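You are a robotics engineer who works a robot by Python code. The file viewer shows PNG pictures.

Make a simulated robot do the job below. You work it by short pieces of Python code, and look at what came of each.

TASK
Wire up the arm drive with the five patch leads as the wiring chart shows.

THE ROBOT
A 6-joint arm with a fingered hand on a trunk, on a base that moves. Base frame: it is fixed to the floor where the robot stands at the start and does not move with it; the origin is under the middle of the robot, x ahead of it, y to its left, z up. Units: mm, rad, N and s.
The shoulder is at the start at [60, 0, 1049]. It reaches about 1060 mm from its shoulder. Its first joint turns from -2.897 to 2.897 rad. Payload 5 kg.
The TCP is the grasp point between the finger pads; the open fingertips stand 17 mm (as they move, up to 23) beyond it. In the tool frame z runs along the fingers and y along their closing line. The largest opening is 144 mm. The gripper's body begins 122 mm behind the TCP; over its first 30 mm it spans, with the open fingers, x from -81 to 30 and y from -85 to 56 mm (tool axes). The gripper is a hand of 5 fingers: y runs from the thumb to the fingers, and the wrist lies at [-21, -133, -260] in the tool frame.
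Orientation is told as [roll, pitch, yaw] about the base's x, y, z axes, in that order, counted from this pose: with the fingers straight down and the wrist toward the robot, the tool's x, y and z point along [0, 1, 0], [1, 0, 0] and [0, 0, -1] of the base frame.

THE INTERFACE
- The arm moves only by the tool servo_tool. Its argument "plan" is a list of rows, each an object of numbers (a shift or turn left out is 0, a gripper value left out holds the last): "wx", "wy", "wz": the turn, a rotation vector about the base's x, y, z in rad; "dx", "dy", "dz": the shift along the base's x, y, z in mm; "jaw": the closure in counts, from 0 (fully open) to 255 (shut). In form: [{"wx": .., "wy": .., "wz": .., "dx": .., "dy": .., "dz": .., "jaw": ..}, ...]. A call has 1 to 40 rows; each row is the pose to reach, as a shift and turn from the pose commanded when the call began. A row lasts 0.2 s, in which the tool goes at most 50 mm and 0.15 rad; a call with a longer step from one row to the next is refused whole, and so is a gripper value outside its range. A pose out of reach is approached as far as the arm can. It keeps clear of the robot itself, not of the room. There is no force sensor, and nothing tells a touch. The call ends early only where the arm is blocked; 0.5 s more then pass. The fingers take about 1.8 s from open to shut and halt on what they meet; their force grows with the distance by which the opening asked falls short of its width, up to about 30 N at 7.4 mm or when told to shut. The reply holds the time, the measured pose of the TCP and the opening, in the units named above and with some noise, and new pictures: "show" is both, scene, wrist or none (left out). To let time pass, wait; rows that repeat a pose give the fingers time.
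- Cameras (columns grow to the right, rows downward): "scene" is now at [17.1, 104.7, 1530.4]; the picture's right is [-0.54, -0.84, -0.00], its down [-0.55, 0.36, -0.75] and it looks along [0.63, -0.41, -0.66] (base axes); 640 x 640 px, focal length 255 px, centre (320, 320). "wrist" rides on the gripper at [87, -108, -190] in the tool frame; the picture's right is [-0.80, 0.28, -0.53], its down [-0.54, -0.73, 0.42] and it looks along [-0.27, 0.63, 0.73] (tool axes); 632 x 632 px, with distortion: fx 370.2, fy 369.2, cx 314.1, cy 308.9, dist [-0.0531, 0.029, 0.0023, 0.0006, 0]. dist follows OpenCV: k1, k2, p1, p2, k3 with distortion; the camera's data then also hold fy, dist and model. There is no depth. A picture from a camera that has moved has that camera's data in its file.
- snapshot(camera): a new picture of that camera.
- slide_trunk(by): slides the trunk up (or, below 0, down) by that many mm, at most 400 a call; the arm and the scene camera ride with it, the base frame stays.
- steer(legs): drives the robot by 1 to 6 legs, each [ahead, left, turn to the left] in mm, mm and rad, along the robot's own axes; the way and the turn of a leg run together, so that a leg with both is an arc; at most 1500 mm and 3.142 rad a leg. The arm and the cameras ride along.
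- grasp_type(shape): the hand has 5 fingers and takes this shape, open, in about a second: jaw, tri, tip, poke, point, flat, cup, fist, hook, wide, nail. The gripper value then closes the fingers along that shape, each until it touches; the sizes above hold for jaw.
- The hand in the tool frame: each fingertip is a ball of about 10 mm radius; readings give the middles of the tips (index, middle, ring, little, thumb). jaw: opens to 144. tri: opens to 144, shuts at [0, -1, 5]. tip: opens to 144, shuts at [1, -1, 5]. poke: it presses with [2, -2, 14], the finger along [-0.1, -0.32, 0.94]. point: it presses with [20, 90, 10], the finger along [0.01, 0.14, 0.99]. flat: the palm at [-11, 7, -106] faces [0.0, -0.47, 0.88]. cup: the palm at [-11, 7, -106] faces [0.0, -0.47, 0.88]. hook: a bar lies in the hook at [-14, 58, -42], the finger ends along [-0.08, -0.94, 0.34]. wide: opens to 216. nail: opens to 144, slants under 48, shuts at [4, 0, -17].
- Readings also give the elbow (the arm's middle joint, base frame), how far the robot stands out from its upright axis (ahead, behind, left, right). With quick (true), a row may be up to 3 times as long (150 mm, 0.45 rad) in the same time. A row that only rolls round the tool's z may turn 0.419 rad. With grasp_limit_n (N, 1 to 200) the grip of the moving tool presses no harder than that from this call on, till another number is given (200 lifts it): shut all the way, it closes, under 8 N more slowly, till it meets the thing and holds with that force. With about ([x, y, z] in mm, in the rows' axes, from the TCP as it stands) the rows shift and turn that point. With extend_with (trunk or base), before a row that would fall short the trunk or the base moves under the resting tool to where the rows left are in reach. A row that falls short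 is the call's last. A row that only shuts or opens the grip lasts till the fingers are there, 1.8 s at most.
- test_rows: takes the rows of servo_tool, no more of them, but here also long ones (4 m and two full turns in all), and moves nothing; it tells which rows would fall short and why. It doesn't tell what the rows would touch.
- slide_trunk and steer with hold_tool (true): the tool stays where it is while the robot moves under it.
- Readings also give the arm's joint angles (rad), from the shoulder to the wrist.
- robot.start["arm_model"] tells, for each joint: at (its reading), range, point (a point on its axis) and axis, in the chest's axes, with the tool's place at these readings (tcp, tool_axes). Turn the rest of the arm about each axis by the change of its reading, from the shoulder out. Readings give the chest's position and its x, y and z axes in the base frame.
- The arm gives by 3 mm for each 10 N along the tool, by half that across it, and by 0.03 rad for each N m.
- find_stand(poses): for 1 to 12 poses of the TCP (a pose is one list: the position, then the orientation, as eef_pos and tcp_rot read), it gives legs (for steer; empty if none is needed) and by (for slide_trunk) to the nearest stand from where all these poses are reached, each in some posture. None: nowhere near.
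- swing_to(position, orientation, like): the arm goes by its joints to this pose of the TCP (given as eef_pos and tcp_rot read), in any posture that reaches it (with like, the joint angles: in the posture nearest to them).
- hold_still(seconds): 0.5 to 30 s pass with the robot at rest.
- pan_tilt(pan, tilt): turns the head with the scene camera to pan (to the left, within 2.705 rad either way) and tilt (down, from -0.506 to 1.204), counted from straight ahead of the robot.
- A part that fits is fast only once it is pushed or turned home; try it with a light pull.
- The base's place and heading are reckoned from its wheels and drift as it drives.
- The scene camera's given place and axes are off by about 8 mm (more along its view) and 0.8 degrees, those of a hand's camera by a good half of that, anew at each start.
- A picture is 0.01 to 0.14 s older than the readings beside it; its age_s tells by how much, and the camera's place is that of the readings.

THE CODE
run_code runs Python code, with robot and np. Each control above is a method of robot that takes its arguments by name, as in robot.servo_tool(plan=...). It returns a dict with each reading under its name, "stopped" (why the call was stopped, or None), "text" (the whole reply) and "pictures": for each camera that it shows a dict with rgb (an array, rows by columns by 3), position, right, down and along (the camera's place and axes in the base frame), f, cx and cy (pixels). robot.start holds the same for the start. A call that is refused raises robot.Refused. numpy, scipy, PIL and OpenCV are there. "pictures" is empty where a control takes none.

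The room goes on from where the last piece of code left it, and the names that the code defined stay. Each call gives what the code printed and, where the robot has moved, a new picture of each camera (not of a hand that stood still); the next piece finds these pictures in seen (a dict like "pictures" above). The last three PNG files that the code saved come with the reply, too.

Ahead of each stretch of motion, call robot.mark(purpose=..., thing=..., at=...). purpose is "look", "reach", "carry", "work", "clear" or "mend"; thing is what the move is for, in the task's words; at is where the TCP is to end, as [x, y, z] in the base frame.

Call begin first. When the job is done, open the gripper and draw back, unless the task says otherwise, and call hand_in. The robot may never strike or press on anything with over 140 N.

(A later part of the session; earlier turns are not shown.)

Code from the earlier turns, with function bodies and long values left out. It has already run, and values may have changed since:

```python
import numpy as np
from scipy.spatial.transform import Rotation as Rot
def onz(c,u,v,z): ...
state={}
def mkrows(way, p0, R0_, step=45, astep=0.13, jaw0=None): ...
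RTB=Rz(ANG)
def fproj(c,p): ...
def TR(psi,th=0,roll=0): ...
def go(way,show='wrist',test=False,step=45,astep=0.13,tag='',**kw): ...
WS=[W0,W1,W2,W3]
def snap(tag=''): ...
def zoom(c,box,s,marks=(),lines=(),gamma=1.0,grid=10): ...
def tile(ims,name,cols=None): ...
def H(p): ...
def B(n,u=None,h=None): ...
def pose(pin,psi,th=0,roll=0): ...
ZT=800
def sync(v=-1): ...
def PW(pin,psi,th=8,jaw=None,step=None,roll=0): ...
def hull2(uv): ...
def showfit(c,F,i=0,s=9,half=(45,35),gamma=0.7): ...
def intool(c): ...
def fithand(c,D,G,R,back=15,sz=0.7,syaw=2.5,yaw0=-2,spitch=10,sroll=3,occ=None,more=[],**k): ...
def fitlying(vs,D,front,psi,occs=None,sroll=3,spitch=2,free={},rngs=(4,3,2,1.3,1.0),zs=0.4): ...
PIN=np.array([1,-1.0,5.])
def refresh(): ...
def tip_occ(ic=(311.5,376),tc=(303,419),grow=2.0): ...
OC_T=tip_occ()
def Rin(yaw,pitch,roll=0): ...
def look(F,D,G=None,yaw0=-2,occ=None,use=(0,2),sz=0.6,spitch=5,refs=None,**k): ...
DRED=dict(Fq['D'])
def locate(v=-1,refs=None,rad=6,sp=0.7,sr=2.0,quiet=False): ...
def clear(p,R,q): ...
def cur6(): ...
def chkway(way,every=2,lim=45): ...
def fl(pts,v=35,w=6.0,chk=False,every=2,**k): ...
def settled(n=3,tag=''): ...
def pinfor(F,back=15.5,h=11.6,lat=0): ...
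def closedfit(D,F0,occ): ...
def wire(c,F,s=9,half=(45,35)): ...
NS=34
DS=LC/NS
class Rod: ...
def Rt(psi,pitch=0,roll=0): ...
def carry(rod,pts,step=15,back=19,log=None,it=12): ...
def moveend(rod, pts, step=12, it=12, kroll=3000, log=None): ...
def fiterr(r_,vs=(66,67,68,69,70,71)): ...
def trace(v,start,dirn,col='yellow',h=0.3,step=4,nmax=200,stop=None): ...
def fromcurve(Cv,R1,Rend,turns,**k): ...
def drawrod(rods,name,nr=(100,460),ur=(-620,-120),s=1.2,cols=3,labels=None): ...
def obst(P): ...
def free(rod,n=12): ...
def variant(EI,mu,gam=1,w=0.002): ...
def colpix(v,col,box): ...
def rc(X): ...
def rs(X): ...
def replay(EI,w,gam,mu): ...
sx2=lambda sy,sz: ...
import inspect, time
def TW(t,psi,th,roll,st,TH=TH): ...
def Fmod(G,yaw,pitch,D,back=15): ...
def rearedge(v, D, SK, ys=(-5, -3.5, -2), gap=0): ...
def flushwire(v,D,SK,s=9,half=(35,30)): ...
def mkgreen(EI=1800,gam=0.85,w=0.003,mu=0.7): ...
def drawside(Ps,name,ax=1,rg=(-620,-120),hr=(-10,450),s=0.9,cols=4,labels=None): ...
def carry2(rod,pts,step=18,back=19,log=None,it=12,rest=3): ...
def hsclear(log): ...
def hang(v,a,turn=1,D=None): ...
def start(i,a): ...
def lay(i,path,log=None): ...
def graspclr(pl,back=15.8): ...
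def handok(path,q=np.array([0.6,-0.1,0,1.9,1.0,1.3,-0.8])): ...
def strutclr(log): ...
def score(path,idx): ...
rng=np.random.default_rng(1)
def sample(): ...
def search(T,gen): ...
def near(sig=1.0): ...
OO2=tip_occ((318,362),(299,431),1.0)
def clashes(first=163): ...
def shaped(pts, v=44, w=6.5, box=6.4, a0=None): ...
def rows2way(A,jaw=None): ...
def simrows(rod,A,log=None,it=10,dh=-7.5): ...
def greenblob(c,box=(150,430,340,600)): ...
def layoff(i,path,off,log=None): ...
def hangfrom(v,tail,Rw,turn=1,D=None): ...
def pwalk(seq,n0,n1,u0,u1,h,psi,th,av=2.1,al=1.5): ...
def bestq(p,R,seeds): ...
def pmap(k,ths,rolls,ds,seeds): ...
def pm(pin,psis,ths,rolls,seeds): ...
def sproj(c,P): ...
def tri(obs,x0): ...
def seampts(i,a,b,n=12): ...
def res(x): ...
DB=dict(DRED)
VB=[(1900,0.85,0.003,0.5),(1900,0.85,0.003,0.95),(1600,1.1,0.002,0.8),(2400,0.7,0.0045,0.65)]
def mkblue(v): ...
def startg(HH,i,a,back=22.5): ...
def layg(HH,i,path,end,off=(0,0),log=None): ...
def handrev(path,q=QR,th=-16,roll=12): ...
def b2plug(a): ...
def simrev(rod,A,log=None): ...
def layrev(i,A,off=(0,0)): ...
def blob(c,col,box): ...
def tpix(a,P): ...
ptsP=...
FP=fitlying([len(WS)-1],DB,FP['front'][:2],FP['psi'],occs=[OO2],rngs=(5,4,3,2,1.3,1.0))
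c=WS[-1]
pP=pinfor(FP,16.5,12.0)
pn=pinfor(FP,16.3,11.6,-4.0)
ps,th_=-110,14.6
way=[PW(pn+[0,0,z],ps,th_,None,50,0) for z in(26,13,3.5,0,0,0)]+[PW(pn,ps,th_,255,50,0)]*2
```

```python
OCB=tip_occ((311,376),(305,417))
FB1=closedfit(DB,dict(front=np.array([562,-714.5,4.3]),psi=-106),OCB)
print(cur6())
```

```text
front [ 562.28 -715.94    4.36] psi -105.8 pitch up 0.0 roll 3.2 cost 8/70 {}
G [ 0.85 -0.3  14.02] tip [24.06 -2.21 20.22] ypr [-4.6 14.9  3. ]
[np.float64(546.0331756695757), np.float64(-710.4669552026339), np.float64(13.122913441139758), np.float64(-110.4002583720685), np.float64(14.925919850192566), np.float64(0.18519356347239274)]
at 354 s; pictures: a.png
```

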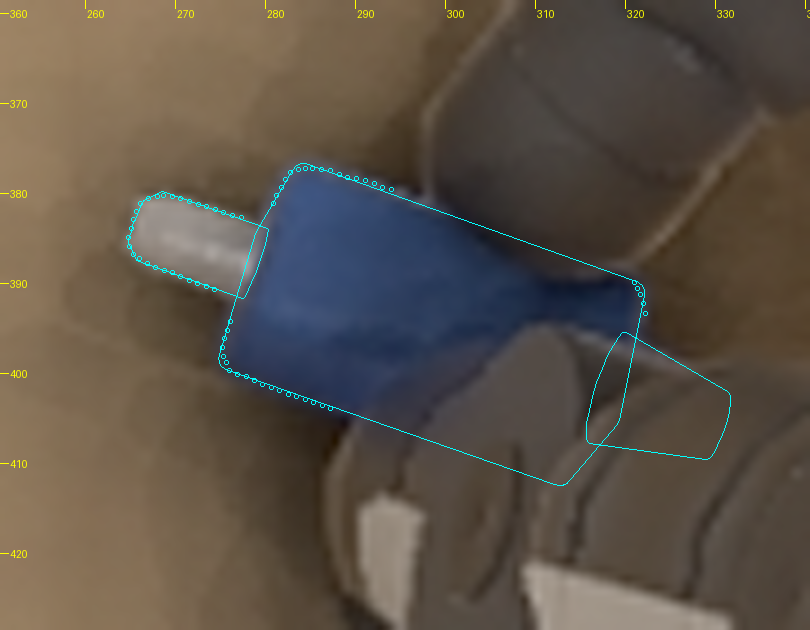

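```python
A=shaped([(545,-711,40,-109,14.6,0),(538,-713,100,-98,14,2),(525,-716,170,-72,12,8),(520,-718,235,-45,11,12)],v=32,w=7,box=2.5);way=rows2way(A);chkway(way,2)
robot.mark(purpose='carry',thing='first plug of the blue lead, to the dual driver OUT A',at=[float(x) for x in pose((326,-419,48),-93,13,0)[0]])
go(way,astep=0.15,tag='b1 half',show='both');settled();print(state['r']['fingertips'])
FB2=look(FB1,DB,refs=[113,116,117],occ=OCB,use=(0,1,2),sz=1.0,spitch=8,rngs=(4,3,2,1.3,1.0));sync()
showfit(intool(WS[-1]),FB2,0,s=8).save('a.png')
```

```text
0 [ 546. -711.   20.] [ 0.22  1.06  0.    1.24 -1.19  1.07  2.1 ] err 0 {'units': '17(8)', 'wall': '12(12)'}
2 [ 542. -712.   69.] [ 0.24  0.93  0.    1.35 -1.17  1.    2.01] err 0 {'units': '43(6)', 'wall': '26(12)'}
4 [ 534. -714.  121.] [ 0.3   0.76  0.    1.49 -1.06  0.8   1.78] err 0 {}
6 [ 527. -715.  156.] [ 0.37  0.67  0.    1.53 -0.8   0.65  1.36] err 0 {}
8 [ 523. -717.  190.] [ 0.44  0.62  0.    1.5  -0.46  0.63  0.79] err 0 {}
10 [ 521. -718.  222.] [ 0.49  0.62  0.    1.42 -0.2   0.73  0.26] err 0 {}
12 [ 520. -718.  235.] [ 0.51  0.62  0.    1.37 -0.13  0.79  0.07] err 0 {}
t 357.5 T [ 519.1 -720.8  239.1] err [-1.   0.1 -0.3] [-1. -0.  4.] w 7.1 q [0.503, 0.625, 0.0, 1.361, -0.133, 0.796, 0.066]
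W 119
settled after 2 d 0.0076
[[0.7, 13.3, 6.4], [-11.7, -3.2, -84.1], [-36.0, -5.7, -94.1], [-53.1, -7.9, -100.2], [0.7, -16.0, 3.7]]
locate 119 specks 5 obs 23 med 0.18 dp [ 0.236  0.07   0.333  0.583 -0.593 -0.578] sd [0.417 0.419 0.446 1.527 1.631 1.073]
pin [ 519.58 -719.14  233.85] psi -42.45 th 10.90 roll -11.84
G [ 2.63  3.66 13.78] tip [25.47 -2.08 18.94] ypr [-13.8  12.7   5.2] sd [0.2  0.77 1.39 2.91 3.59 2.45] cost 15/40
tip [ 535.46 -697.48  225.31] heading left 61.4 pitch up 1.3 roll 17.2
at 358 s; pictures: scene, wrist, a.png
```

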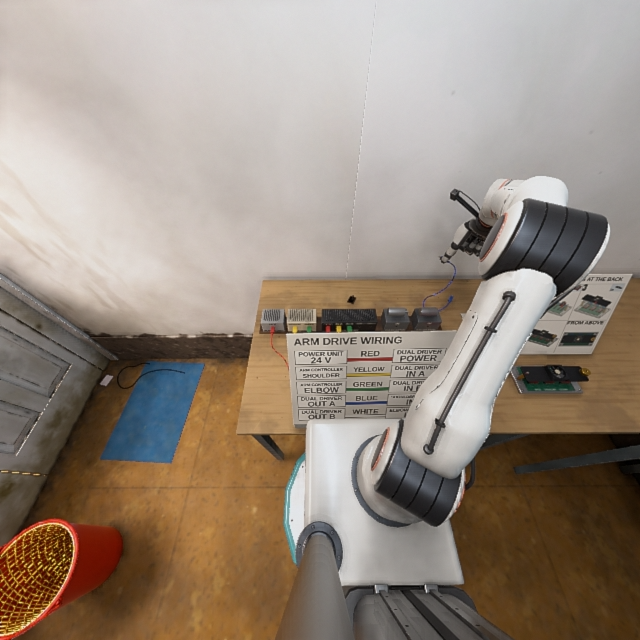

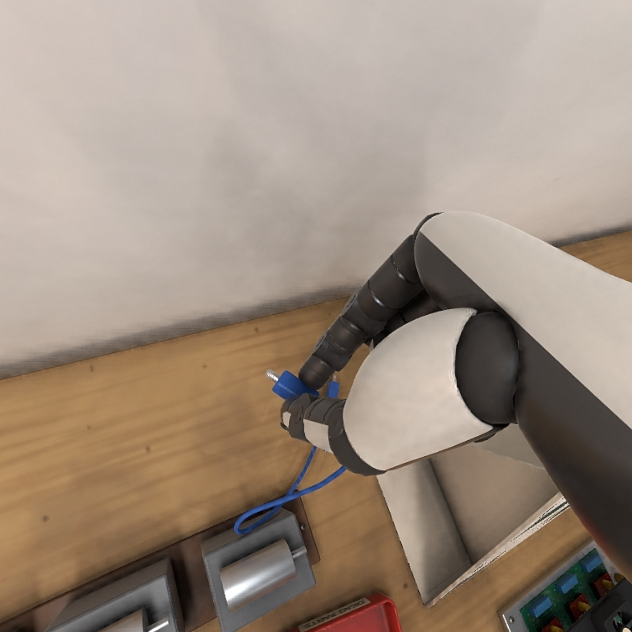

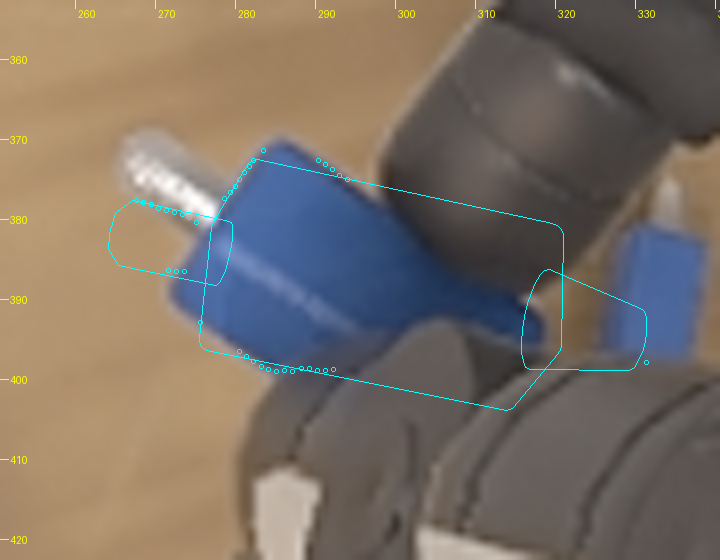

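```python
OCB=tip_occ((311,376),(300,415));ims=[]
for z,sz in((14,0.5),(14,4)):
    F_=fithand(WS[-1],DB,np.array([2.5,1.0,z]),Rin(10,13,3),sz=sz,syaw=20,spitch=10,sroll=8,occ=OCB,use=(0,1),rngs=(4,3,2,1.3,1.0));ims.append(wire(intool(WS[-1]),F_,s=8))
    if sz==0.5: FB2=F_
tile(ims,'a.png')
```

```text
G [ 3.97  0.19 14.01] tip [27.6   3.71 17.11] ypr [8.4 7.5 9.2] sd [0.13 0.66 1.02 3.75 3.34 2.51] cost 7/71
G [ 3.9   0.31 14.2 ] tip [27.54  3.82 17.31] ypr [8.4 7.5 9.7] sd [0.13 1.11 1.71 4.55 3.38 2.53] cost 7/72
at 358 s; pictures: a.png
```

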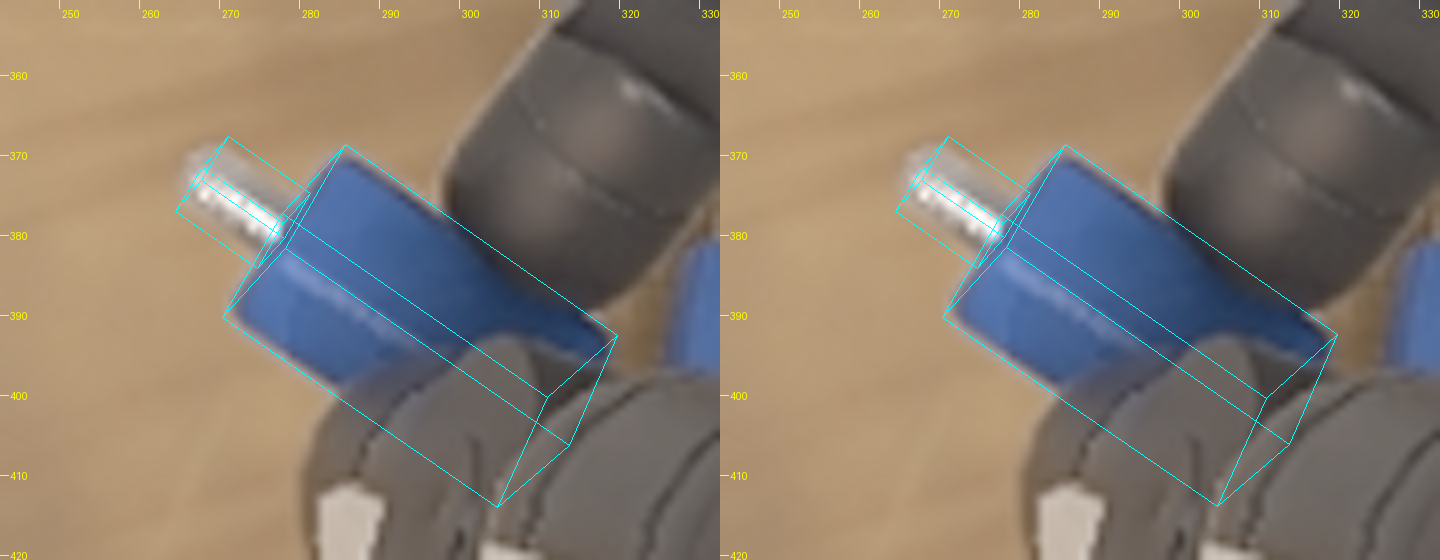

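```python
c=WS[-1];qa,qb=H(onz(c,334,382,ZT+6)),H(onz(c,333,396,ZT+6));print('Q front',qa.round(),qb.round(),'psi %.0f'%(np.degrees(np.arctan2(*(qa-qb)[1::-1]))-90))
def toplug(a,F):
    R=RTB.T@TR(a[3],a[4],a[5]);Rw=R@F['R'];return np.array(a[:3])+R@(F['p']-PIN)-37.7*Rw[:,0],Rw
def simhand(rod,A,F,log=None,it=12,sub=1):
    A=np.array(A,float)
    for k in range(1,len(A)):
        ns=int(max(np.linalg.norm(A[k,:3]-A[k-1,:3])/20,np.abs(A[k,3:]-A[k-1,3:]).max()/10))+1
        for s_ in np.linspace(0,1,ns+1)[1:]:
            a=A[k-1]*(1-s_)+A[k]*s_;rod.hold(*toplug(a,F))
            for _ in range(sub): rod.solve(it)
        if log is not None: log.append((a,rod.P.copy(),rod.plug(),rod.EI/DS*2*np.linalg.norm(Rot.from_matrix(rod.R0.T@rod.R[0]).as_rotvec()[1:])))
    rod.solve(it);rod.solve(it);return rod
def mkblue2(v):
    R=Rt(-150);f=np.array([527,-781,4.6])+48*R[:,1]+[25,0,0];rod=Rod(f-37.7*R[:,0],R,+1,*v[:3],DRED,v[3]);rod.solve(20,fric=False);rod.solve(10);return rod
c6=cur6()
L1=shaped([(535,-742,305,-58,42,6),(552,-760,385,-66,66,0),(556,-764,428,-68,72,0)],v=30,w=7,box=2.5)
L2=np.array([(556,-764,h,-68,72,0) for h in np.r_[np.arange(433,478,4.0),484,492]],float)
A=np.r_[L1,L2];print(len(A));chkway(rows2way(A),3)
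for v in VB[:3]:
    rod=mkblue2(v);simhand(rod,[(590,-745,13,-150,8,0),(560,-725,120,-110,10,0),c6],FB2);print(rod.plug(),rod.P[17].round());log=[]
    simhand(rod,np.r_[[c6],A],FB2,log,sub=2);print([(int(a[2]),int(pl[0]),int(pl[1]),int(P_[:,2].min()),int(M)) for a,P_,pl,M in log[::2]])
```

```text
Q front [ 535. -838.    6.] [ 518. -829.    6.] psi -116
27
0 [ 520. -720.  236.] [ 0.52  0.62  0.    1.37 -0.09  0.78  0.05] err 0 {}
3 [ 527. -731.  268.] [ 0.61  0.53  0.    1.52  0.37  0.6  -0.1 ] err 0 {}
6 [ 538. -745.  317.] [ 0.67  0.45  0.    1.7   1.18  0.47 -0.6 ] err 0 {}
9 [ 551. -759.  380.] [ 0.68  0.39  0.    1.83  2.    0.54 -1.19] err 0 {}
12 [ 556. -764.  428.] [ 0.68  0.36  0.    1.84  2.14  0.59 -1.24] err 0 {}
15 [ 556. -764.  441.] [ 0.68  0.34  0.    1.83  2.11  0.57 -1.18] err 0 {}
18 [ 556. -764.  453.] [ 0.68  0.33  0.    1.82  2.07  0.55 -1.14] err 0 {}
21 [ 556. -764.  465.] [ 0.68  0.31  0.    1.8   2.03  0.54 -1.08] err 0 {}
24 [ 556. -764.  477.] [ 0.68  0.3   0.    1.79  1.99  0.52 -1.03] err 0 {}
26 [ 556. -764.  492.] [ 0.68  0.28  0.    1.77  1.94  0.5  -0.95] err 0 {}
[ 553.6 -788.2    4.4 -125.8    0.4   90.9] [ 420. -643.   84.]
[(236, 553, -789, -2, 66), (254, 554, -790, -2, 57), (283, 555, -790, -2, 45), (316, 557, -791, -2, 31), (356, 560, -793, -1, 21), (404, 563, -794, -2, 18), (428, 566, -796, -2, 18), (437, 566, -796, -2, 21), (445, 567, -797, -1, 24), (453, 567, -797, -1, 27), (461, 545, -769, 0, 29), (469, 545, -768, 7, 29), (477, 545, -768, 15, 29), (492, 545, -769, 30, 29)]
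[ 548.4 -785.6    4.4 -134.3    0.4   90.7] [ 419. -638.   87.]
[(236, 548, -785, -2, 69), (254, 548, -786, -2, 57), (283, 549, -786, -2, 46), (316, 550, -787, -2, 32), (356, 552, -788, -2, 22), (404, 556, -790, -2, 17), (428, 558, -791, -2, 18), (437, 559, -792, -2, 20), (445, 559, -792, -1, 23), (453, 559, -793, -1, 26), (461, 545, -768, 0, 29), (469, 545, -769, 7, 29), (477, 545, -769, 15, 29), (492, 545, -769, 30, 29)]
[ 546.9 -786.3    4.3 -136.9   -0.1   90.7] [ 414. -640.   93.]
[(236, 547, -786, -2, 52), (254, 547, -786, -2, 47), (283, 547, -786, -2, 35), (316, 549, -788, -2, 24), (356, 551, -788, -1, 16), (404, 555, -790, -2, 13), (428, 557, -792, -2, 14), (437, 558, -792, -2, 16), (445, 558, -793, -1, 18), (453, 558, -793, -1, 21), (461, 544, -767, -1, 24), (469, 544, -767, 6, 24), (477, 544, -767, 14, 24), (492, 544, -767, 29, 24)]
at 358 s; pictures: none, as the robot has not moved
```

```python
L1=shaped([(532,-755,300,-56,42,6),(544,-795,380,-62,66,0),(547,-808,432,-64,72,0)],v=30,w=7,box=2.5)
L2=np.array([(547,-808,h,-64,72,0) for h in np.r_[np.arange(438,474,4.0),478,488]],float)
A=np.r_[L1,L2];way=rows2way(A);chkway(way,4)
txt=robot.test_rows(plan=mkrows(way,state['pc'],state['Rc'],45,0.15,state.get('jaw')))['text'];print(txt[:60]);assert txt.startswith('every')
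go(way,astep=0.15,tag='b1 up2',show='both');print(state['r']['fingertips']);settled()
FB3=fithand(WS[-1],DB,FB2['G'],FB2['R'],sz=1.0,syaw=20,spitch=10,sroll=8,occ=OCB,use=(0,1),rngs=(4,3,2,1.3,1.0));sync()
ims=[wire(intool(WS[-1]),FB3,s=7)]
for k in range(3):
    sc=robot.snapshot(camera='scene')['pictures']['scene'];ims.append(zoom(sc,(400,140,540,330),2.6,gamma=1.0));time.sleep(0.2)
tile(ims,'a.png',cols=4)
```

```text
0 [ 520. -720.  236.] [ 0.52  0.62  0.    1.37 -0.09  0.78  0.05] err 0 {}
4 [ 529. -745.  281.] [ 0.66  0.52  0.    1.56  0.65  0.57 -0.31] err 0 {}
8 [ 541. -786.  358.] [ 0.76  0.47  0.    1.72  1.67  0.63 -1.02] err 0 {}
12 [ 547. -808.  432.] [ 0.78  0.44  0.    1.7   1.82  0.7  -1.04] err 0 {}
16 [ 547. -808.  450.] [ 0.78  0.42  0.    1.69  1.78  0.69 -0.97] err 0 {}
20 [ 547. -808.  466.] [ 0.78  0.4   0.    1.67  1.73  0.67 -0.91] err 0 {}
23 [ 547. -808.  488.] [ 0.78  0.38  0.    1.65  1.67  0.65 -0.82] err 0 {}
every row is in reach
fingertips at the last pose, as now be
t 363.1 T [ 542.1 -811.   487.4] err [-0.7  0.2 -1.2] [-0.  2. -7.] w 7.9 q [0.77, 0.37, 0.0, 1.658, 1.682, 0.641, -0.831]
W 120
[[0.7, 13.3, 6.4], [-11.7, -3.2, -84.1], [-34.8, -4.4, -93.1], [-53.6, -8.1, -100.3], [0.9, -16.4, 3.4]]
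settled after 1 d 0.0025
G [ 3.45 -0.74 13.71] tip [27.28  0.01 17.25] ypr [1.8 8.4 8.1] sd [0.16 0.85 1.11 2.96 2.88 2.27] cost 5/52
at 364 s; pictures: scene, wrist
```

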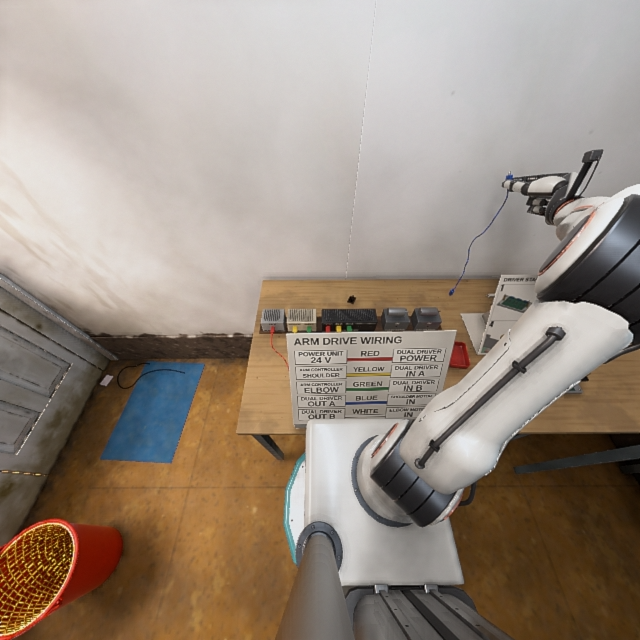

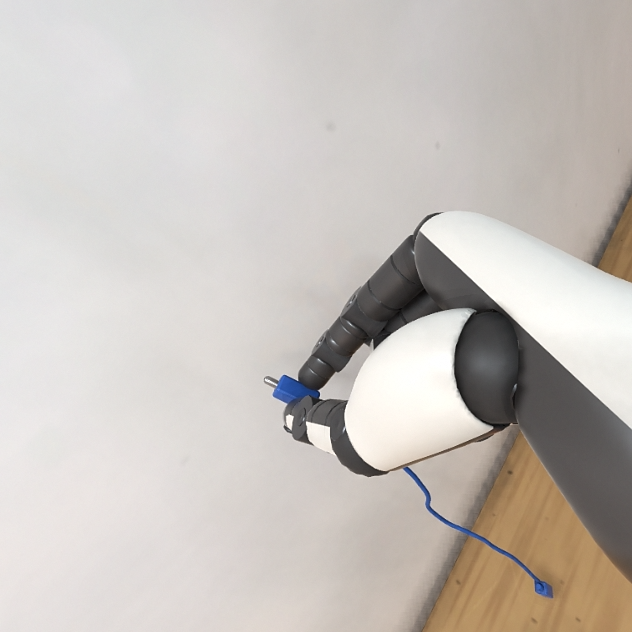

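```python
c=WS[-1];pts=[]
for k in range(10):
    x,y,d=blob(robot.snapshot(camera='wrist')['pictures']['wrist'],'blue',(470,520,632,632));pts.append(H(onz(c,x,y,ZT+50))[:2]);time.sleep(0.08)
print(np.round(pts))
c6=cur6();print(c6)
HP=[]
for v in VB:
    tl,Rw=toplug(c6,FB3);HP.append(hangfrom(v,tl,Rw,turn=1,D=DRED));print(HP[-1].plug()[:3],HP[-1].P[:,2].min().round())
r_=HP[0];uv=fproj(c,np.array([B(p) for p in r_.P]));zoom(c,(380,440,600,632),4,gamma=0.8,lines=[uv[:NS],hull2(uv[NS:NS+12])]).save('a.png')
```

```text
[[ 518. -797.]
 [ 523. -811.]
 [ 528. -825.]
 [ 533. -831.]
 [ 536. -833.]
 [ 533. -825.]
 [ 529. -812.]
 [ 523. -804.]
 [ 519. -797.]
 [ 517. -799.]]
[np.float64(546.4534644564719), np.float64(-807.1753230487934), np.float64(487.299052857996), np.float64(-64.59634379799671), np.float64(71.94027732008152), np.float64(0.3061631407844028)]
[ 536.8 -818.2   33.8] 25.0
[ 536.8 -818.2   33.8] 25.0
[ 535.6 -816.6   33.3] 25.0
[ 538.3 -820.3   34.6] 26.0
at 369 s; pictures: a.png
```

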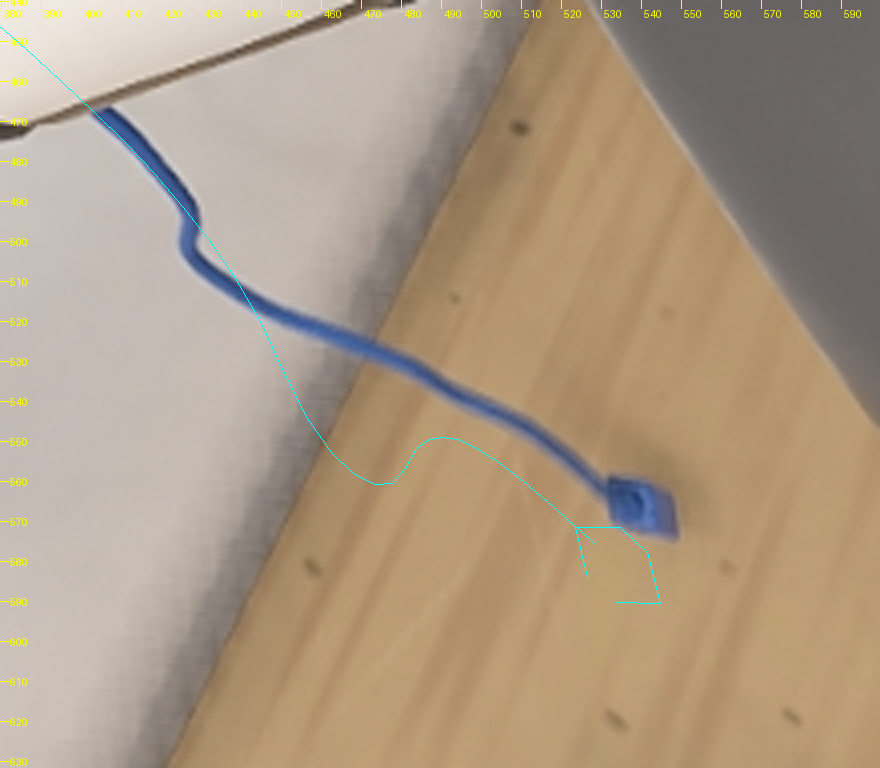

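```python
c=snap('b hang');sc=robot.snapshot(camera='scene')['pictures']['scene'];refresh();ims=[];ims2=[]
for ph in(0,90,180,270):
    tl,Rw=toplug(c6,FB3);r_=hangfrom(VB[0],tl,Rw@Rot.from_rotvec([np.radians(ph),0,0]).as_matrix(),turn=1,D=DRED);PB=np.array([B(p) for p in r_.P]);uv=fproj(c,PB)
    ims.append(zoom(c,(380,440,580,620),1.8,gamma=0.8,lines=[uv[:NS]],grid=0));ims2.append(zoom(sc,(435,165,525,305),3.6,gamma=1,lines=[sproj(sc,PB)[:NS,:2]],grid=0))
tile(ims+ims2,'a.png',cols=4)
```

```text
W 121
at 372 s; pictures: a.png
```

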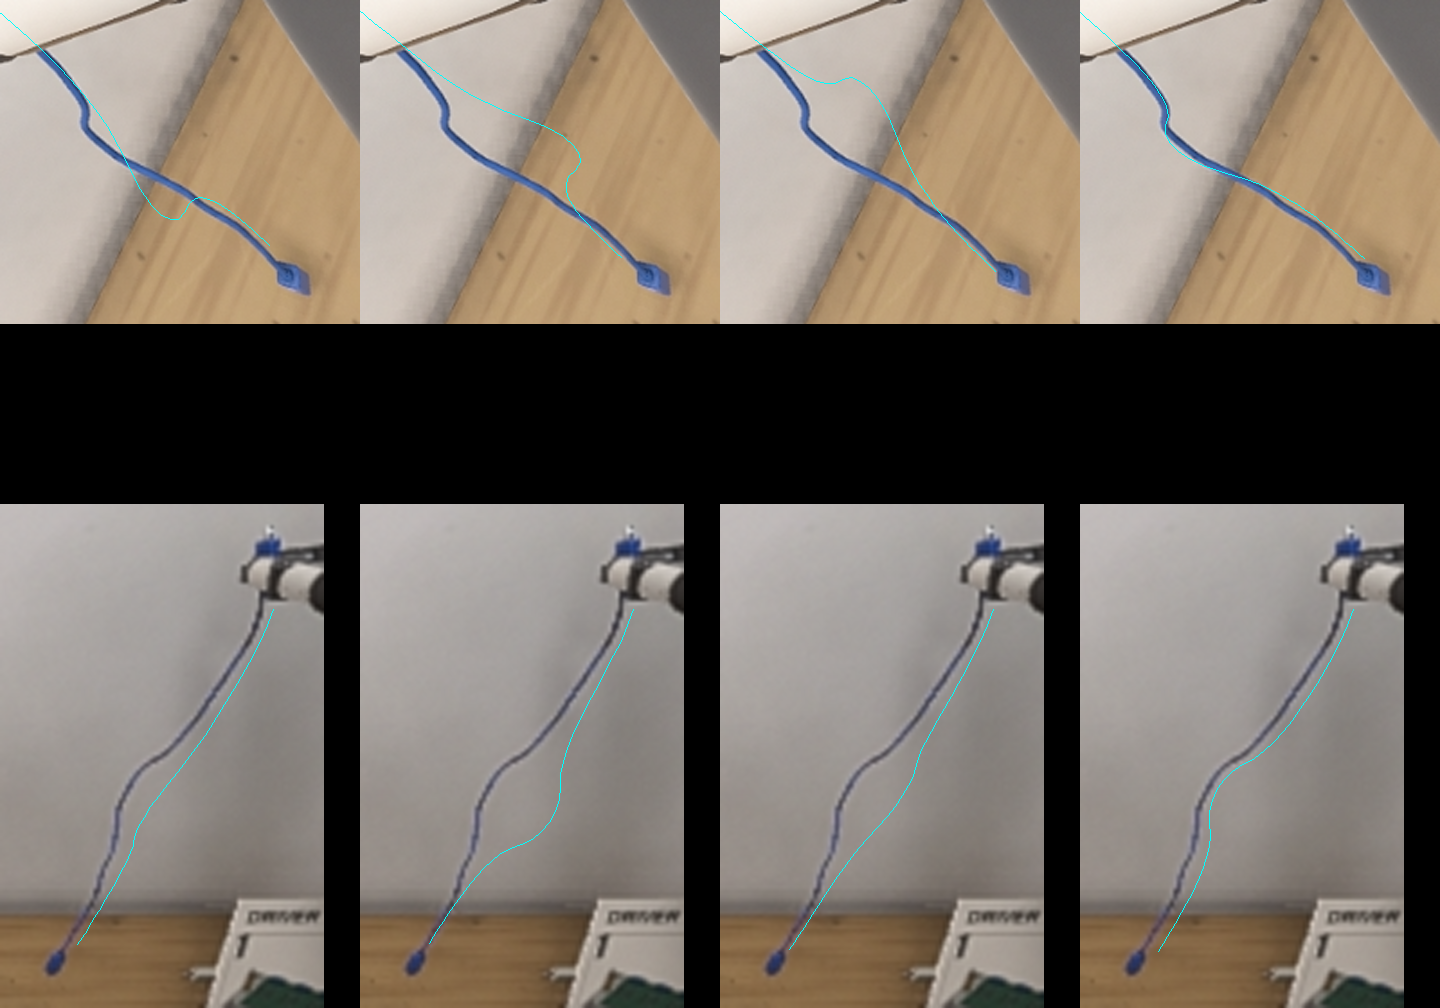

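```python
def rollF(F,ph): return dict(p=F['p'],R=F['R']@Rot.from_rotvec([np.radians(ph),0,0]).as_matrix())
FBr=rollF(FB3,270)
def armpath(A,q,keys=('chart','card','wall')):
    m=99;q6=9;q4=0;em=0;dq=0;q7=0;q5=0
    for a in A:
        q1,e,o=clear(*pose(a[:3],*a[3:6]),q);dq=max(dq,np.abs(q1-q).max());q=q1;m=min([m]+[o[k][0] for k in keys]);q6=min(q6,q[5]);q4=max(q4,q[3]);em=max(em,e);q7=max(q7,abs(q[6]));q5=max(q5,abs(q[4]))
    return dict(m=m,q6=q6,q4=q4,e=em,dq=dq,q=q,q7=q7,q5=q5)
def laysim(v,F,A,off=(0,0),D=DRED,log=None):
    A=np.array(A,float).copy();w=np.clip((A[:,2]-420)/40,0,1);A[:,:2]+=w[:,None]*np.array(off)
    rod=hangfrom(v,*toplug(A[0],F),turn=1,D=D);return simhand(rod,A,F,log,it=10)
qn=np.array(state['r']['joint angles'])
def mkpath(x,uS,pse=-88):
    a0=[x[0],x[1],490,x[2],68,0]
    return a0,[(x[0],x[1],462,x[2],66,0),(x[3],x[4],385,x[5],x[6],0),(x[7],x[8],260,x[9],22,0),(x[10],x[11],130,x[12],11,0),(312,uS,60,pse,8.5,0),(326,uS,48,pse,8.5,0)]
def evalpath(x,F,uS,qs,tests,verbose=False):
    a0,pts=mkpath(x,uS);A=shaped(pts,v=32,w=8,box=2.5,a0=a0);q=qs
    for _ in range(3): q,e,o=clear(*pose(a0[:3],*a0[3:]),q)
    ar=armpath(A,q)
    if verbose: print({k:np.round(v,2) for k,v in ar.items()},len(A))
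    if ar['m']<18 or ar['q6']<0.3 or ar['q4']>2.53 or ar['e']>1 or ar['dq']>0.5: return None
    out=[]
    for v,off in tests:
        log=[];r_=laysim(v,F,np.r_[[a0],A[1::2],[A[-1]+[18,0,0,0,0,0]]],off,log=log);pl=r_.plug();s_=min(graspclr(pl),20)-max(0,10-strutclr([l[:3] for l in log]))-max(0,r_.P[:NS,1].max()+345)*0.3
        out.append((s_,pl,max(l[3] for l in log),r_.P.copy()))
        if s_<0: break
    return out
TESTS=[(VB[0],(0,0)),(VB[1],(22,10)),(VB[2],(-22,-10)),(VB[3],(0,-20))]
x0=np.array([295,-530,0,275,-440,-15,48,285,-420,-70,300,-420,-95.])
t=time.time();o=evalpath(x0,FBr,-418,np.array([0.7,0,0,2.2,1.5,1.2,-1.5]),TESTS,True);print(time.time()-t)
if o: print([(round(a[0]),a[1].tolist(),round(a[2])) for a in o])
```

```text
{'m': np.float64(9.19), 'q6': np.float64(0.42), 'q4': np.float64(2.57), 'e': np.float64(20.6), 'dq': np.float64(0.85), 'q': array([-0.31,  0.53,  0.  ,  2.19, -1.27,  0.93,  2.53]), 'q7': np.float64(2.53), 'q5': np.float64(1.27)} 22
0.43399834632873535
at 372 s; pictures: none, as the robot has not moved
```

```python
QS=np.array([0.7,0,0,2.2,1.5,1.2,-1.5]);RB_=[]
def gen0():
    ps=rng.uniform(-40,30);n0=rng.uniform(280,315);u0=rng.uniform(-590,-510)
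    return np.round([n0,u0,ps,rng.uniform(275,320),u0+rng.uniform(50,120),ps+rng.uniform(-45,0),rng.uniform(30,50),rng.uniform(295,330),rng.uniform(-470,-400),rng.uniform(-95,-60),rng.uniform(300,325),rng.uniform(-440,-405),rng.uniform(-105,-85)])
def run(T,gen,RR,F,uS,show=5):
    t=time.time();k=0
    while time.time()-t<T:
        x=gen();k+=1;o=evalpath(x,F,uS,QS,TESTS)
        if o: RR.append((np.mean([a[0] for a in o]) if len(o)==len(TESTS) else -50+len(o),x,o))
    RR.sort(key=lambda z:-z[0]);print(k,len(RR))
    for s_,x,o in RR[:show]: print('%.1f'%s_,x.astype(int).tolist(),[(round(a[0]),a[1][[0,1,3]].astype(int).tolist(),round(a[2])) for a in o])
run(170,gen0,RB_,FBr,-418)
```

```text
340 0
at 372 s; pictures: none, as the robot has not moved
```

```python
a0,pts=mkpath(x0,-418);A=shaped(pts,v=32,w=8,box=2.5,a0=a0);q=QS
for _ in range(3): q,e,o=clear(*pose(a0[:3],*a0[3:]),q)
for a in A:
    q,e,o=clear(*pose(a[:3],*a[3:6]),q);print(a.round(),q.round(2),'e%.0f'%e,{k:'%.0f(%d)'%v for k,v in o.items() if v[0]<40})
```

```text
[ 295. -530.  483.   -0.   68.    0.] [ 0.89  0.16  0.    1.9   0.57  1.95 -1.41] e0 {}
[ 294. -527.  466.   -0.   66.    0.] [ 0.89  0.15  0.    1.93  0.58  1.9  -1.42] e0 {}
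[ 291. -514.  443.   -2.   62.    0.] [ 0.87  0.1   0.    2.02  0.63  1.79 -1.42] e0 {}
[ 285. -489.  422.   -5.   58.    0.] [ 0.84 -0.01  0.    2.16  0.71  1.61 -1.38] e0 {}
[ 279. -461.  403.  -10.   53.    0.] [ 0.78 -0.16  0.    2.31  0.8   1.41 -1.29] e0 {}
[ 276. -443.  385.  -15.   48.    0.] [ 0.71 -0.3   0.    2.42  0.88  1.2  -1.18] e0 {}
[ 275. -435.  368.  -21.   44.    0.] [ 0.64 -0.4   0.    2.51  0.94  0.98 -1.04] e0 {}
[ 276. -431.  353.  -27.   40.    0.] [ 0.53 -0.48  0.    2.57  0.93  0.76 -0.81] e4 {}
[ 277. -428.  338.  -35.   37.    0.] [ 0.39 -0.52  0.    2.57  0.7   0.55 -0.36] e14 {}
[ 278. -425.  324.  -42.   34.    0.] [ 0.21 -0.53  0.    2.57  0.12  0.42  0.42] e20 {}
[ 280. -423.  309.  -50.   30.    0.] [ 0.02 -0.51  0.    2.57 -0.6   0.48  1.27] e21 {}
[ 282. -421.  293.  -58.   27.    0.] [-0.13 -0.45  0.    2.57 -1.    0.65  1.75] e15 {'chart': '34(7)'}
[ 284. -420.  274.  -65.   24.    0.] [-0.24 -0.36  0.    2.57 -1.19  0.8   2.02] e7 {'chart': '31(7)'}
[ 286. -420.  252.  -72.   21.    0.] [-0.3  -0.25  0.    2.54 -1.26  0.91  2.18] e0 {'chart': '26(8)'}
[ 289. -420.  225.  -80.   18.    0.] [-0.34 -0.1   0.    2.47 -1.25  1.01  2.27] e0 {'chart': '16(9)'}
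[ 292. -420.  193.  -87.   15.    0.] [-0.35  0.05  0.    2.39 -1.22  1.08  2.33] e0 {'chart': '9(9)'}
[ 296. -420.  160.  -92.   13.    0.] [-0.35  0.19  0.    2.32 -1.18  1.1   2.38] e0 {'chart': '15(10)'}
[ 300. -420.  127.  -93.   11.    0.] [-0.34  0.3   0.    2.27 -1.17  1.07  2.42] e0 {'chart': '35(10)'}
[ 305. -419.   95.  -92.   10.    0.] [-0.33  0.38  0.    2.25 -1.2   1.01  2.46] e0 {'chart': '36(11)'}
[ 313. -418.   68.  -89.    9.    0.] [-0.32  0.46  0.    2.23 -1.24  0.96  2.5 ] e0 {'chart': '32(16)', 'units': '36(3)'}
[ 321. -418.   52.  -88.    9.    0.] [-0.31  0.51  0.    2.2  -1.27  0.93  2.52] e0 {'chart': '32(16)', 'units': '26(3)'}
[ 326. -418.   48.  -88.    8.    0.] [-0.31  0.53  0.    2.19 -1.27  0.93  2.53] e0 {'chart': '35(16)', 'units': '21(4)'}
at 372 s; pictures: none, as the robot has not moved
```

```python
def gen1():
    ps=rng.uniform(-175,-100) if rng.random()<0.7 else rng.uniform(-30,30);n0=rng.uniform(280,315);u0=rng.uniform(-600,-510);d=-90-ps
    return np.round([n0,u0,ps,rng.uniform(265,335),u0+rng.uniform(50,130),ps+d*rng.uniform(0,0.5),rng.uniform(30,50),rng.uniform(295,345),rng.uniform(-470,-380),ps+d*rng.uniform(0.4,1.1),rng.uniform(300,325),rng.uniform(-440,-400),rng.uniform(-110,-85)])
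_ev=evalpath
def evalpath(x,F,uS,qs,tests,verbose=False): return _ev(x,F,uS,qs if x[2]>-70 else np.array([-0.5,0,0,2.2,-1.5,1.5,2.0]),tests,verbose)
run(175,gen1,RB_,FBr,-418,8)
```

```text
49 30
9.4 [314, -590, -113, 311, -499, -110, 34, 336, -452, -89, 317, -434, -91] [(8, [290, -538, -155], 55), (5, [304, -530, -143], 52), (14, [280, -549, -160], 44), (10, [293, -559, -155], 75)]
7.6 [295, -576, -124, 276, -517, -121, 37, 314, -400, -102, 301, -428, -108] [(6, [272, -521, -158], 54), (4, [291, -511, -150], 52), (9, [262, -532, -162], 43), (12, [274, -541, -167], 74)]
7.0 [290, -562, -129, 323, -453, -126, 32, 337, -439, -88, 308, -436, -88] [(5, [285, -508, -151], 55), (5, [303, -486, -129], 55), (8, [279, -521, -153], 46), (10, [289, -524, -150], 75)]
6.1 [306, -556, -115, 275, -493, -103, 36, 315, -397, -102, 301, -414, -86] [(5, [277, -511, -154], 55), (4, [300, -498, -139], 53), (7, [268, -520, -156], 43), (9, [278, -525, -153], 74)]
5.3 [312, -562, -120, 313, -503, -114, 37, 345, -457, -95, 318, -440, -97] [(3, [291, -513, -151], 54), (6, [304, -499, -135], 52), (9, [286, -520, -151], 43), (3, [291, -524, -154], 74)]
3.4 [313, -538, -113, 319, -468, -105, 48, 307, -459, -91, 301, -435, -101] [(1, [279, -495, -148], 49), (3, [296, -474, -126], 51), (4, [278, -498, -141], 39), (6, [289, -508, -146], 67)]
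3.0 [313, -523, -107, 321, -410, -104, 45, 337, -430, -92, 306, -434, -86] [(4, [296, -484, -136], 53), (3, [313, -455, -117], 49), (2, [291, -488, -140], 45), (3, [303, -496, -138], 75)]
2.9 [291, -544, -128, 316, -416, -127, 49, 323, -457, -87, 320, -432, -93] [(1, [280, -496, -148], 54), (2, [300, -471, -125], 52), (4, [278, -505, -152], 45), (4, [283, -504, -146], 76)]
at 372 s; pictures: none, as the robot has not moved
```

```python
def near1():
    b=RB_[rng.integers(0,3)][1];return np.round(b+rng.normal(size=13)*[6,12,7,10,15,7,4,8,15,6,5,8,5]+[-2,-14,0,0,-14,0,0,0,-10,0,0,0,0])
run(150,near1,RB_,FBr,-418,6)
drawrod([a[3] for s_,x,o in RB_[:3] for a in o],'a.png',nr=(100,440),ur=(-700,-280),s=0.8,cols=4)
```

```text
14 43
14.9 [315, -606, -116, 306, -515, -114, 35, 325, -468, -85, 314, -442, -82] [(13, [286, -554, -158], 55), (15, [304, -542, -137], 53), (20, [285, -566, -152], 44), (12, [297, -571, -150], 74)]
13.2 [279, -598, -127, 284, -555, -119, 38, 321, -419, -107, 300, -432, -110] [(11, [264, -540, -162], 55), (11, [281, -536, -159], 53), (15, [254, -557, -170], 43), (16, [261, -559, -170], 74)]
11.8 [300, -611, -131, 263, -541, -124, 39, 322, -422, -102, 312, -421, -116] [(11, [271, -541, -162], 54), (2, [302, -541, -152], 53), (16, [266, -557, -163], 43), (18, [278, -564, -163], 74)]
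11.4 [290, -587, -116, 297, -490, -120, 33, 352, -439, -81, 312, -437, -97] [(11, [276, -538, -156], 59), (4, [290, -525, -154], 57), (15, [265, -554, -172], 46), (15, [271, -557, -174], 78)]
11.4 [286, -579, -124, 326, -459, -134, 38, 332, -464, -88, 309, -438, -81] [(10, [281, -529, -154], 57), (9, [301, -509, -135], 55), (13, [276, -540, -157], 47), (14, [280, -540, -154], 78)]
10.9 [311, -598, -111, 302, -498, -113, 30, 337, -462, -96, 312, -432, -82] [(9, [285, -552, -163], 56), (4, [306, -541, -145], 55), (18, [280, -561, -159], 45), (13, [284, -569, -165], 75)]
at 372 s; pictures: a.png
```

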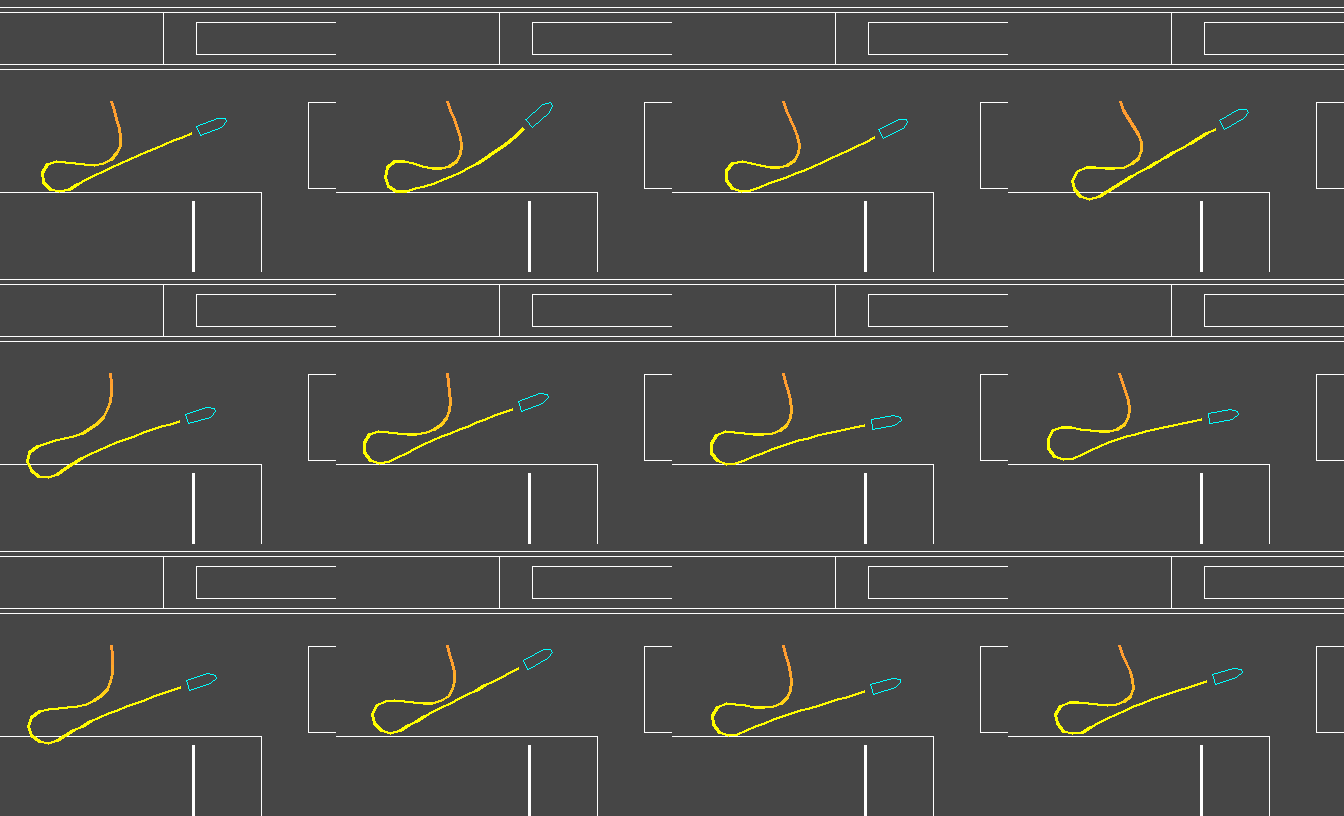

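```python
xb=np.array([305,-606,-116,303,-515,-113,35,325,-465,-88,314,-438,-86.]);a0,ptsL=mkpath(xb,-418)
print([(round(a[0]),a[1].tolist()) for a in evalpath(xb,FBr,-418,QS,TESTS,True)])
sync(120)
T_=shaped([(543,-805,560,-66,72,0),(505,-778,604,-74,70,6),(400,-690,606,-97,66,10),(325,-625,598,-112,66,4),(306,-607,545,-116,68,0),(305,-606,492,-116,68,0)],v=36,w=5,box=6.6)
q=np.array(state['r']['joint angles'])
for a in T_:
    q,e,o=clear(*pose(a[:3],*a[3:6]),q);print(a.round(),q.round(2),'e%.0f'%e,{k:'%.0f(%d)'%v for k,v in o.items() if v[0]<60})
```

```text
{'m': np.float64(30.86), 'q6': np.float64(0.93), 'q4': np.float64(2.47), 'e': np.float64(0.0), 'dq': np.float64(0.18), 'q': array([-0.31,  0.53,  0.  ,  2.19, -1.27,  0.93,  2.53]), 'q7': np.float64(2.91), 'q5': np.float64(1.81)} 19
[(16, [280.8, -552.5, 4.5, -156.5, 0.6, 0.1]), (17, [296.5, -543.9, 4.5, -143.3, 0.5, 0.0]), (20, [279.1, -567.2, 4.5, -154.2, 0.4, -0.0]), (19, [285.3, -573.7, 4.6, -156.3, 0.9, -0.3])]
[ 546. -807.  491.  -65.   72.    0.] [ 0.78  0.37  0.    1.65  1.67  0.64 -0.81] e0 {}
[ 546. -807.  500.  -65.   72.    0.] [ 0.78  0.36  0.    1.65  1.64  0.63 -0.78] e0 {}
[ 545. -806.  513.  -65.   72.    0.] [ 0.78  0.34  0.    1.64  1.61  0.62 -0.73] e0 {}
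[ 540. -803.  529.  -66.   72.    1.] [ 0.77  0.3   0.    1.64  1.56  0.6  -0.65] e0 {}
[ 533. -798.  546.  -68.   71.    2.] [ 0.77  0.26  0.    1.65  1.5   0.58 -0.57] e0 {}
[ 522. -790.  563.  -70.   71.    3.] [ 0.76  0.2   0.    1.68  1.43  0.54 -0.47] e0 {}
[ 508. -779.  580.  -73.   70.    4.] [ 0.75  0.13  0.    1.72  1.35  0.49 -0.34] e0 {}
[ 491. -766.  593.  -77.   69.    6.] [ 0.73  0.04  0.    1.77  1.25  0.43 -0.19] e0 {}
[ 472. -750.  601.  -81.   69.    7.] [ 0.7  -0.05  0.    1.84  1.1   0.35  0.02] e0 {}
[ 450. -732.  605.  -86.   68.    8.] [ 0.66 -0.15  0.    1.92  0.84  0.27  0.35] e0 {}
[ 427. -713.  605.  -91.   67.    9.] [ 0.6  -0.25  0.    2.01  0.24  0.2   1.02] e0 {}
[ 404. -694.  605.  -96.   67.    8.] [ 0.51 -0.35  0.    2.09 -0.6   0.26  1.87] e0 {}
[ 382. -674.  603. -100.   66.    8.] [ 0.41 -0.43  0.    2.15 -1.06  0.44  2.28] e0 {}
[ 361. -656.  595. -105.   66.    6.] [ 0.28 -0.49  0.    2.21 -1.32  0.66  2.47] e0 {}
[ 344. -641.  583. -108.   67.    5.] [ 0.15 -0.52  0.    2.27 -1.49  0.88  2.58] e0 {}
[ 329. -628.  566. -111.   67.    4.] [ 0.04 -0.52  0.    2.32 -1.61  1.07  2.65] e0 {}
[ 318. -618.  550. -113.   67.    2.] [-0.04 -0.51  0.    2.35 -1.69  1.23  2.7 ] e0 {}
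[ 311. -612.  533. -115.   67.    1.] [-0.1  -0.49  0.    2.38 -1.74  1.33  2.75] e0 {}
[ 307. -608.  517. -116.   68.    0.] [-0.13 -0.46  0.    2.41 -1.78  1.38  2.8 ] e0 {}
[ 305. -606.  504. -116.   68.    0.] [-0.14 -0.44  0.    2.44 -1.8   1.4   2.85] e0 {}
[ 305. -606.  495. -116.   68.    0.] [-0.14 -0.43  0.    2.45 -1.81  1.4   2.88] e0 {}
[ 305. -606.  492. -116.   68.    0.] [-0.14 -0.43  0.    2.46 -1.81  1.4   2.89] e0 {}
at 372 s; pictures: none, as the robot has not moved
```

```python
T_=shaped([(541,-803,565,-65,70,4),(500,-773,630,-70,63,18),(400,-690,645,-88,62,24),(328,-628,618,-108,64,12),(306,-607,555,-116,67,2),(305,-606,492,-116,68,0)],v=35,w=4.5,box=6.6)
q=np.array(state['r']['joint angles'])
for a in T_:
    q,e,o=clear(*pose(a[:3],*a[3:6]),q);print(a.round(),q.round(2),'e%.0f'%e,{k:'%.0f(%d)'%v for k,v in o.items() if v[0]<60})
way=rows2way(T_);print(robot.test_rows(plan=mkrows(way,state['pc'],state['Rc'],45,0.15,state.get('jaw')))['text'][:200])
```

```text
[ 546. -807.  491.  -65.   72.    0.] [ 0.78  0.37  0.    1.65  1.66  0.65 -0.81] e0 {}
[ 546. -807.  499.  -65.   72.    1.] [ 0.78  0.36  0.    1.64  1.61  0.65 -0.76] e0 {}
[ 545. -806.  512.  -65.   71.    1.] [ 0.78  0.35  0.    1.62  1.54  0.65 -0.69] e0 {}
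[ 543. -804.  528.  -65.   71.    3.] [ 0.79  0.34  0.    1.58  1.43  0.67 -0.58] e0 {}
[ 539. -801.  546.  -65.   70.    5.] [ 0.8   0.33  0.    1.54  1.29  0.7  -0.46] e0 {}
[ 533. -797.  567.  -66.   68.    7.] [ 0.81  0.31  0.    1.48  1.14  0.75 -0.34] e0 {}
[ 524. -791.  588.  -67.   67.   10.] [ 0.82  0.3   0.    1.43  1.    0.82 -0.24] e0 {}
[ 512. -782.  606.  -69.   66.   13.] [ 0.83  0.27  0.    1.41  0.89  0.89 -0.16] e0 {}
[ 497. -770.  619.  -71.   65.   16.] [ 0.83  0.23  0.    1.42  0.81  0.93 -0.1 ] e0 {}
[ 479. -755.  629.  -74.   63.   18.] [ 0.83  0.16  0.    1.46  0.76  0.96 -0.05] e0 {}
[ 459. -739.  636.  -77.   63.   20.] [0.83 0.08 0.   1.53 0.72 0.95 0.01] e0 {}
[ 439. -722.  639.  -81.   62.   22.] [ 0.82 -0.02  0.    1.63  0.69  0.91  0.09] e0 {}
[ 418. -705.  641.  -85.   62.   22.] [ 0.8  -0.13  0.    1.73  0.66  0.83  0.19] e0 {}
[ 399. -689.  641.  -89.   62.   22.] [ 0.77 -0.24  0.    1.84  0.59  0.74  0.34] e0 {}
[ 381. -673.  639.  -93.   62.   21.] [ 0.71 -0.35  0.    1.94  0.45  0.63  0.57] e0 {}
[ 365. -660.  635.  -97.   63.   19.] [ 0.63 -0.44  0.    2.03  0.18  0.54  0.92] e0 {}
[ 352. -648.  629. -101.   63.   17.] [ 0.52 -0.52  0.    2.1  -0.26  0.5   1.41] e0 {}
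[ 340. -638.  620. -105.   64.   14.] [ 0.38 -0.58  0.    2.17 -0.77  0.58  1.93] e0 {}
[ 329. -629.  607. -108.   64.   11.] [ 0.24 -0.6   0.    2.23 -1.16  0.76  2.26] e0 {}
[ 321. -621.  590. -111.   65.    8.] [ 0.11 -0.6   0.    2.28 -1.4   0.95  2.46] e0 {}
[ 315. -616.  569. -113.   66.    6.] [ 0.01 -0.58  0.    2.33 -1.56  1.11  2.58] e0 {}
[ 310. -611.  550. -114.   67.    4.] [-0.06 -0.54  0.    2.36 -1.66  1.24  2.67] e0 {}
[ 307. -608.  532. -115.   67.    2.] [-0.1  -0.5   0.    2.39 -1.73  1.33  2.74] e0 {}
[ 306. -607.  516. -116.   68.    1.] [-0.13 -0.47  0.    2.42 -1.77  1.38  2.8 ] e0 {}
[ 305. -606.  504. -116.   68.    0.] [-0.14 -0.45  0.    2.44 -1.79  1.4   2.85] e0 {}
[ 305. -606.  495. -116.   68.    0.] [-0.14 -0.43  0.    2.45 -1.8   1.4   2.88] e0 {}
[ 305. -606.  492. -116.   68.   -0.] [-0.14 -0.43  0.    2.46 -1.81  1.4   2.89] e0 {}
would fall short: row 16, 17, 18, 19, 20, 21, 22, 23, 24, 25, 26, 27 (row 16: the arm would meet the robot's body; short by 7.0 mm and 0.035 rad; another posture of the arm reaches the last pose; with
at 374 s; pictures: scene, wrist
```

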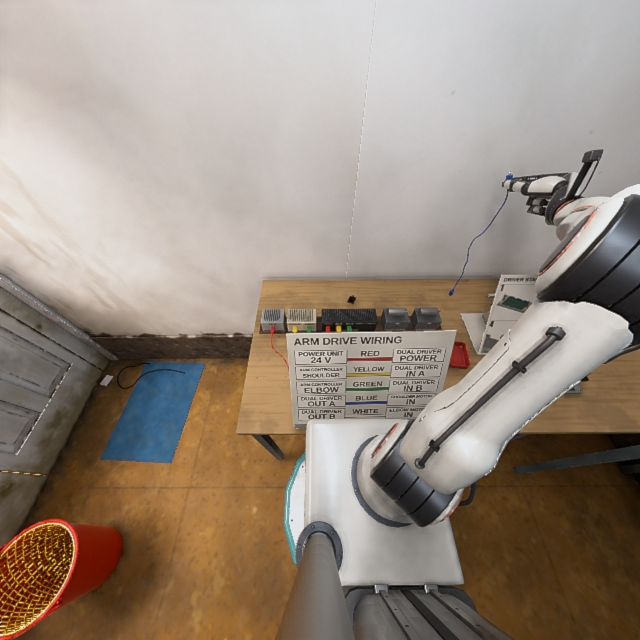

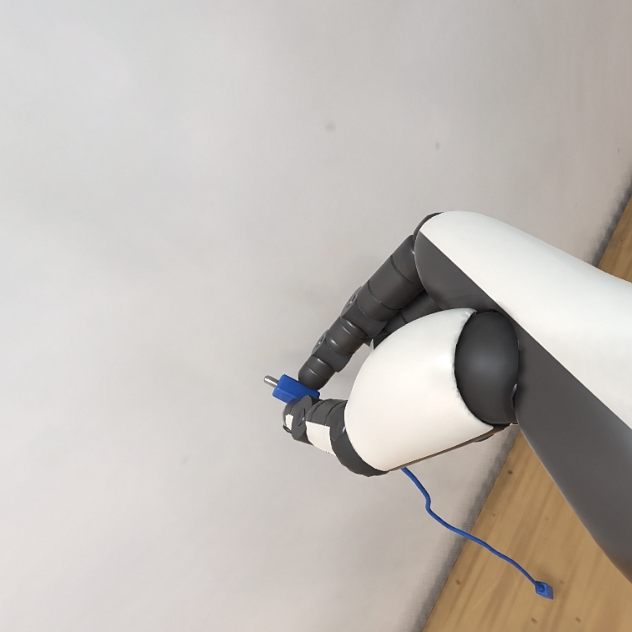

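```python
import inspect, time
print(cur6())
```

```text
[np.float64(546.4534644564719), np.float64(-807.1753230487934), np.float64(487.299052857996), np.float64(-64.59634379799671), np.float64(71.94027732008152), np.float64(0.3061631407844028)]
at 374 s; pictures: none, as the robot has not moved
```

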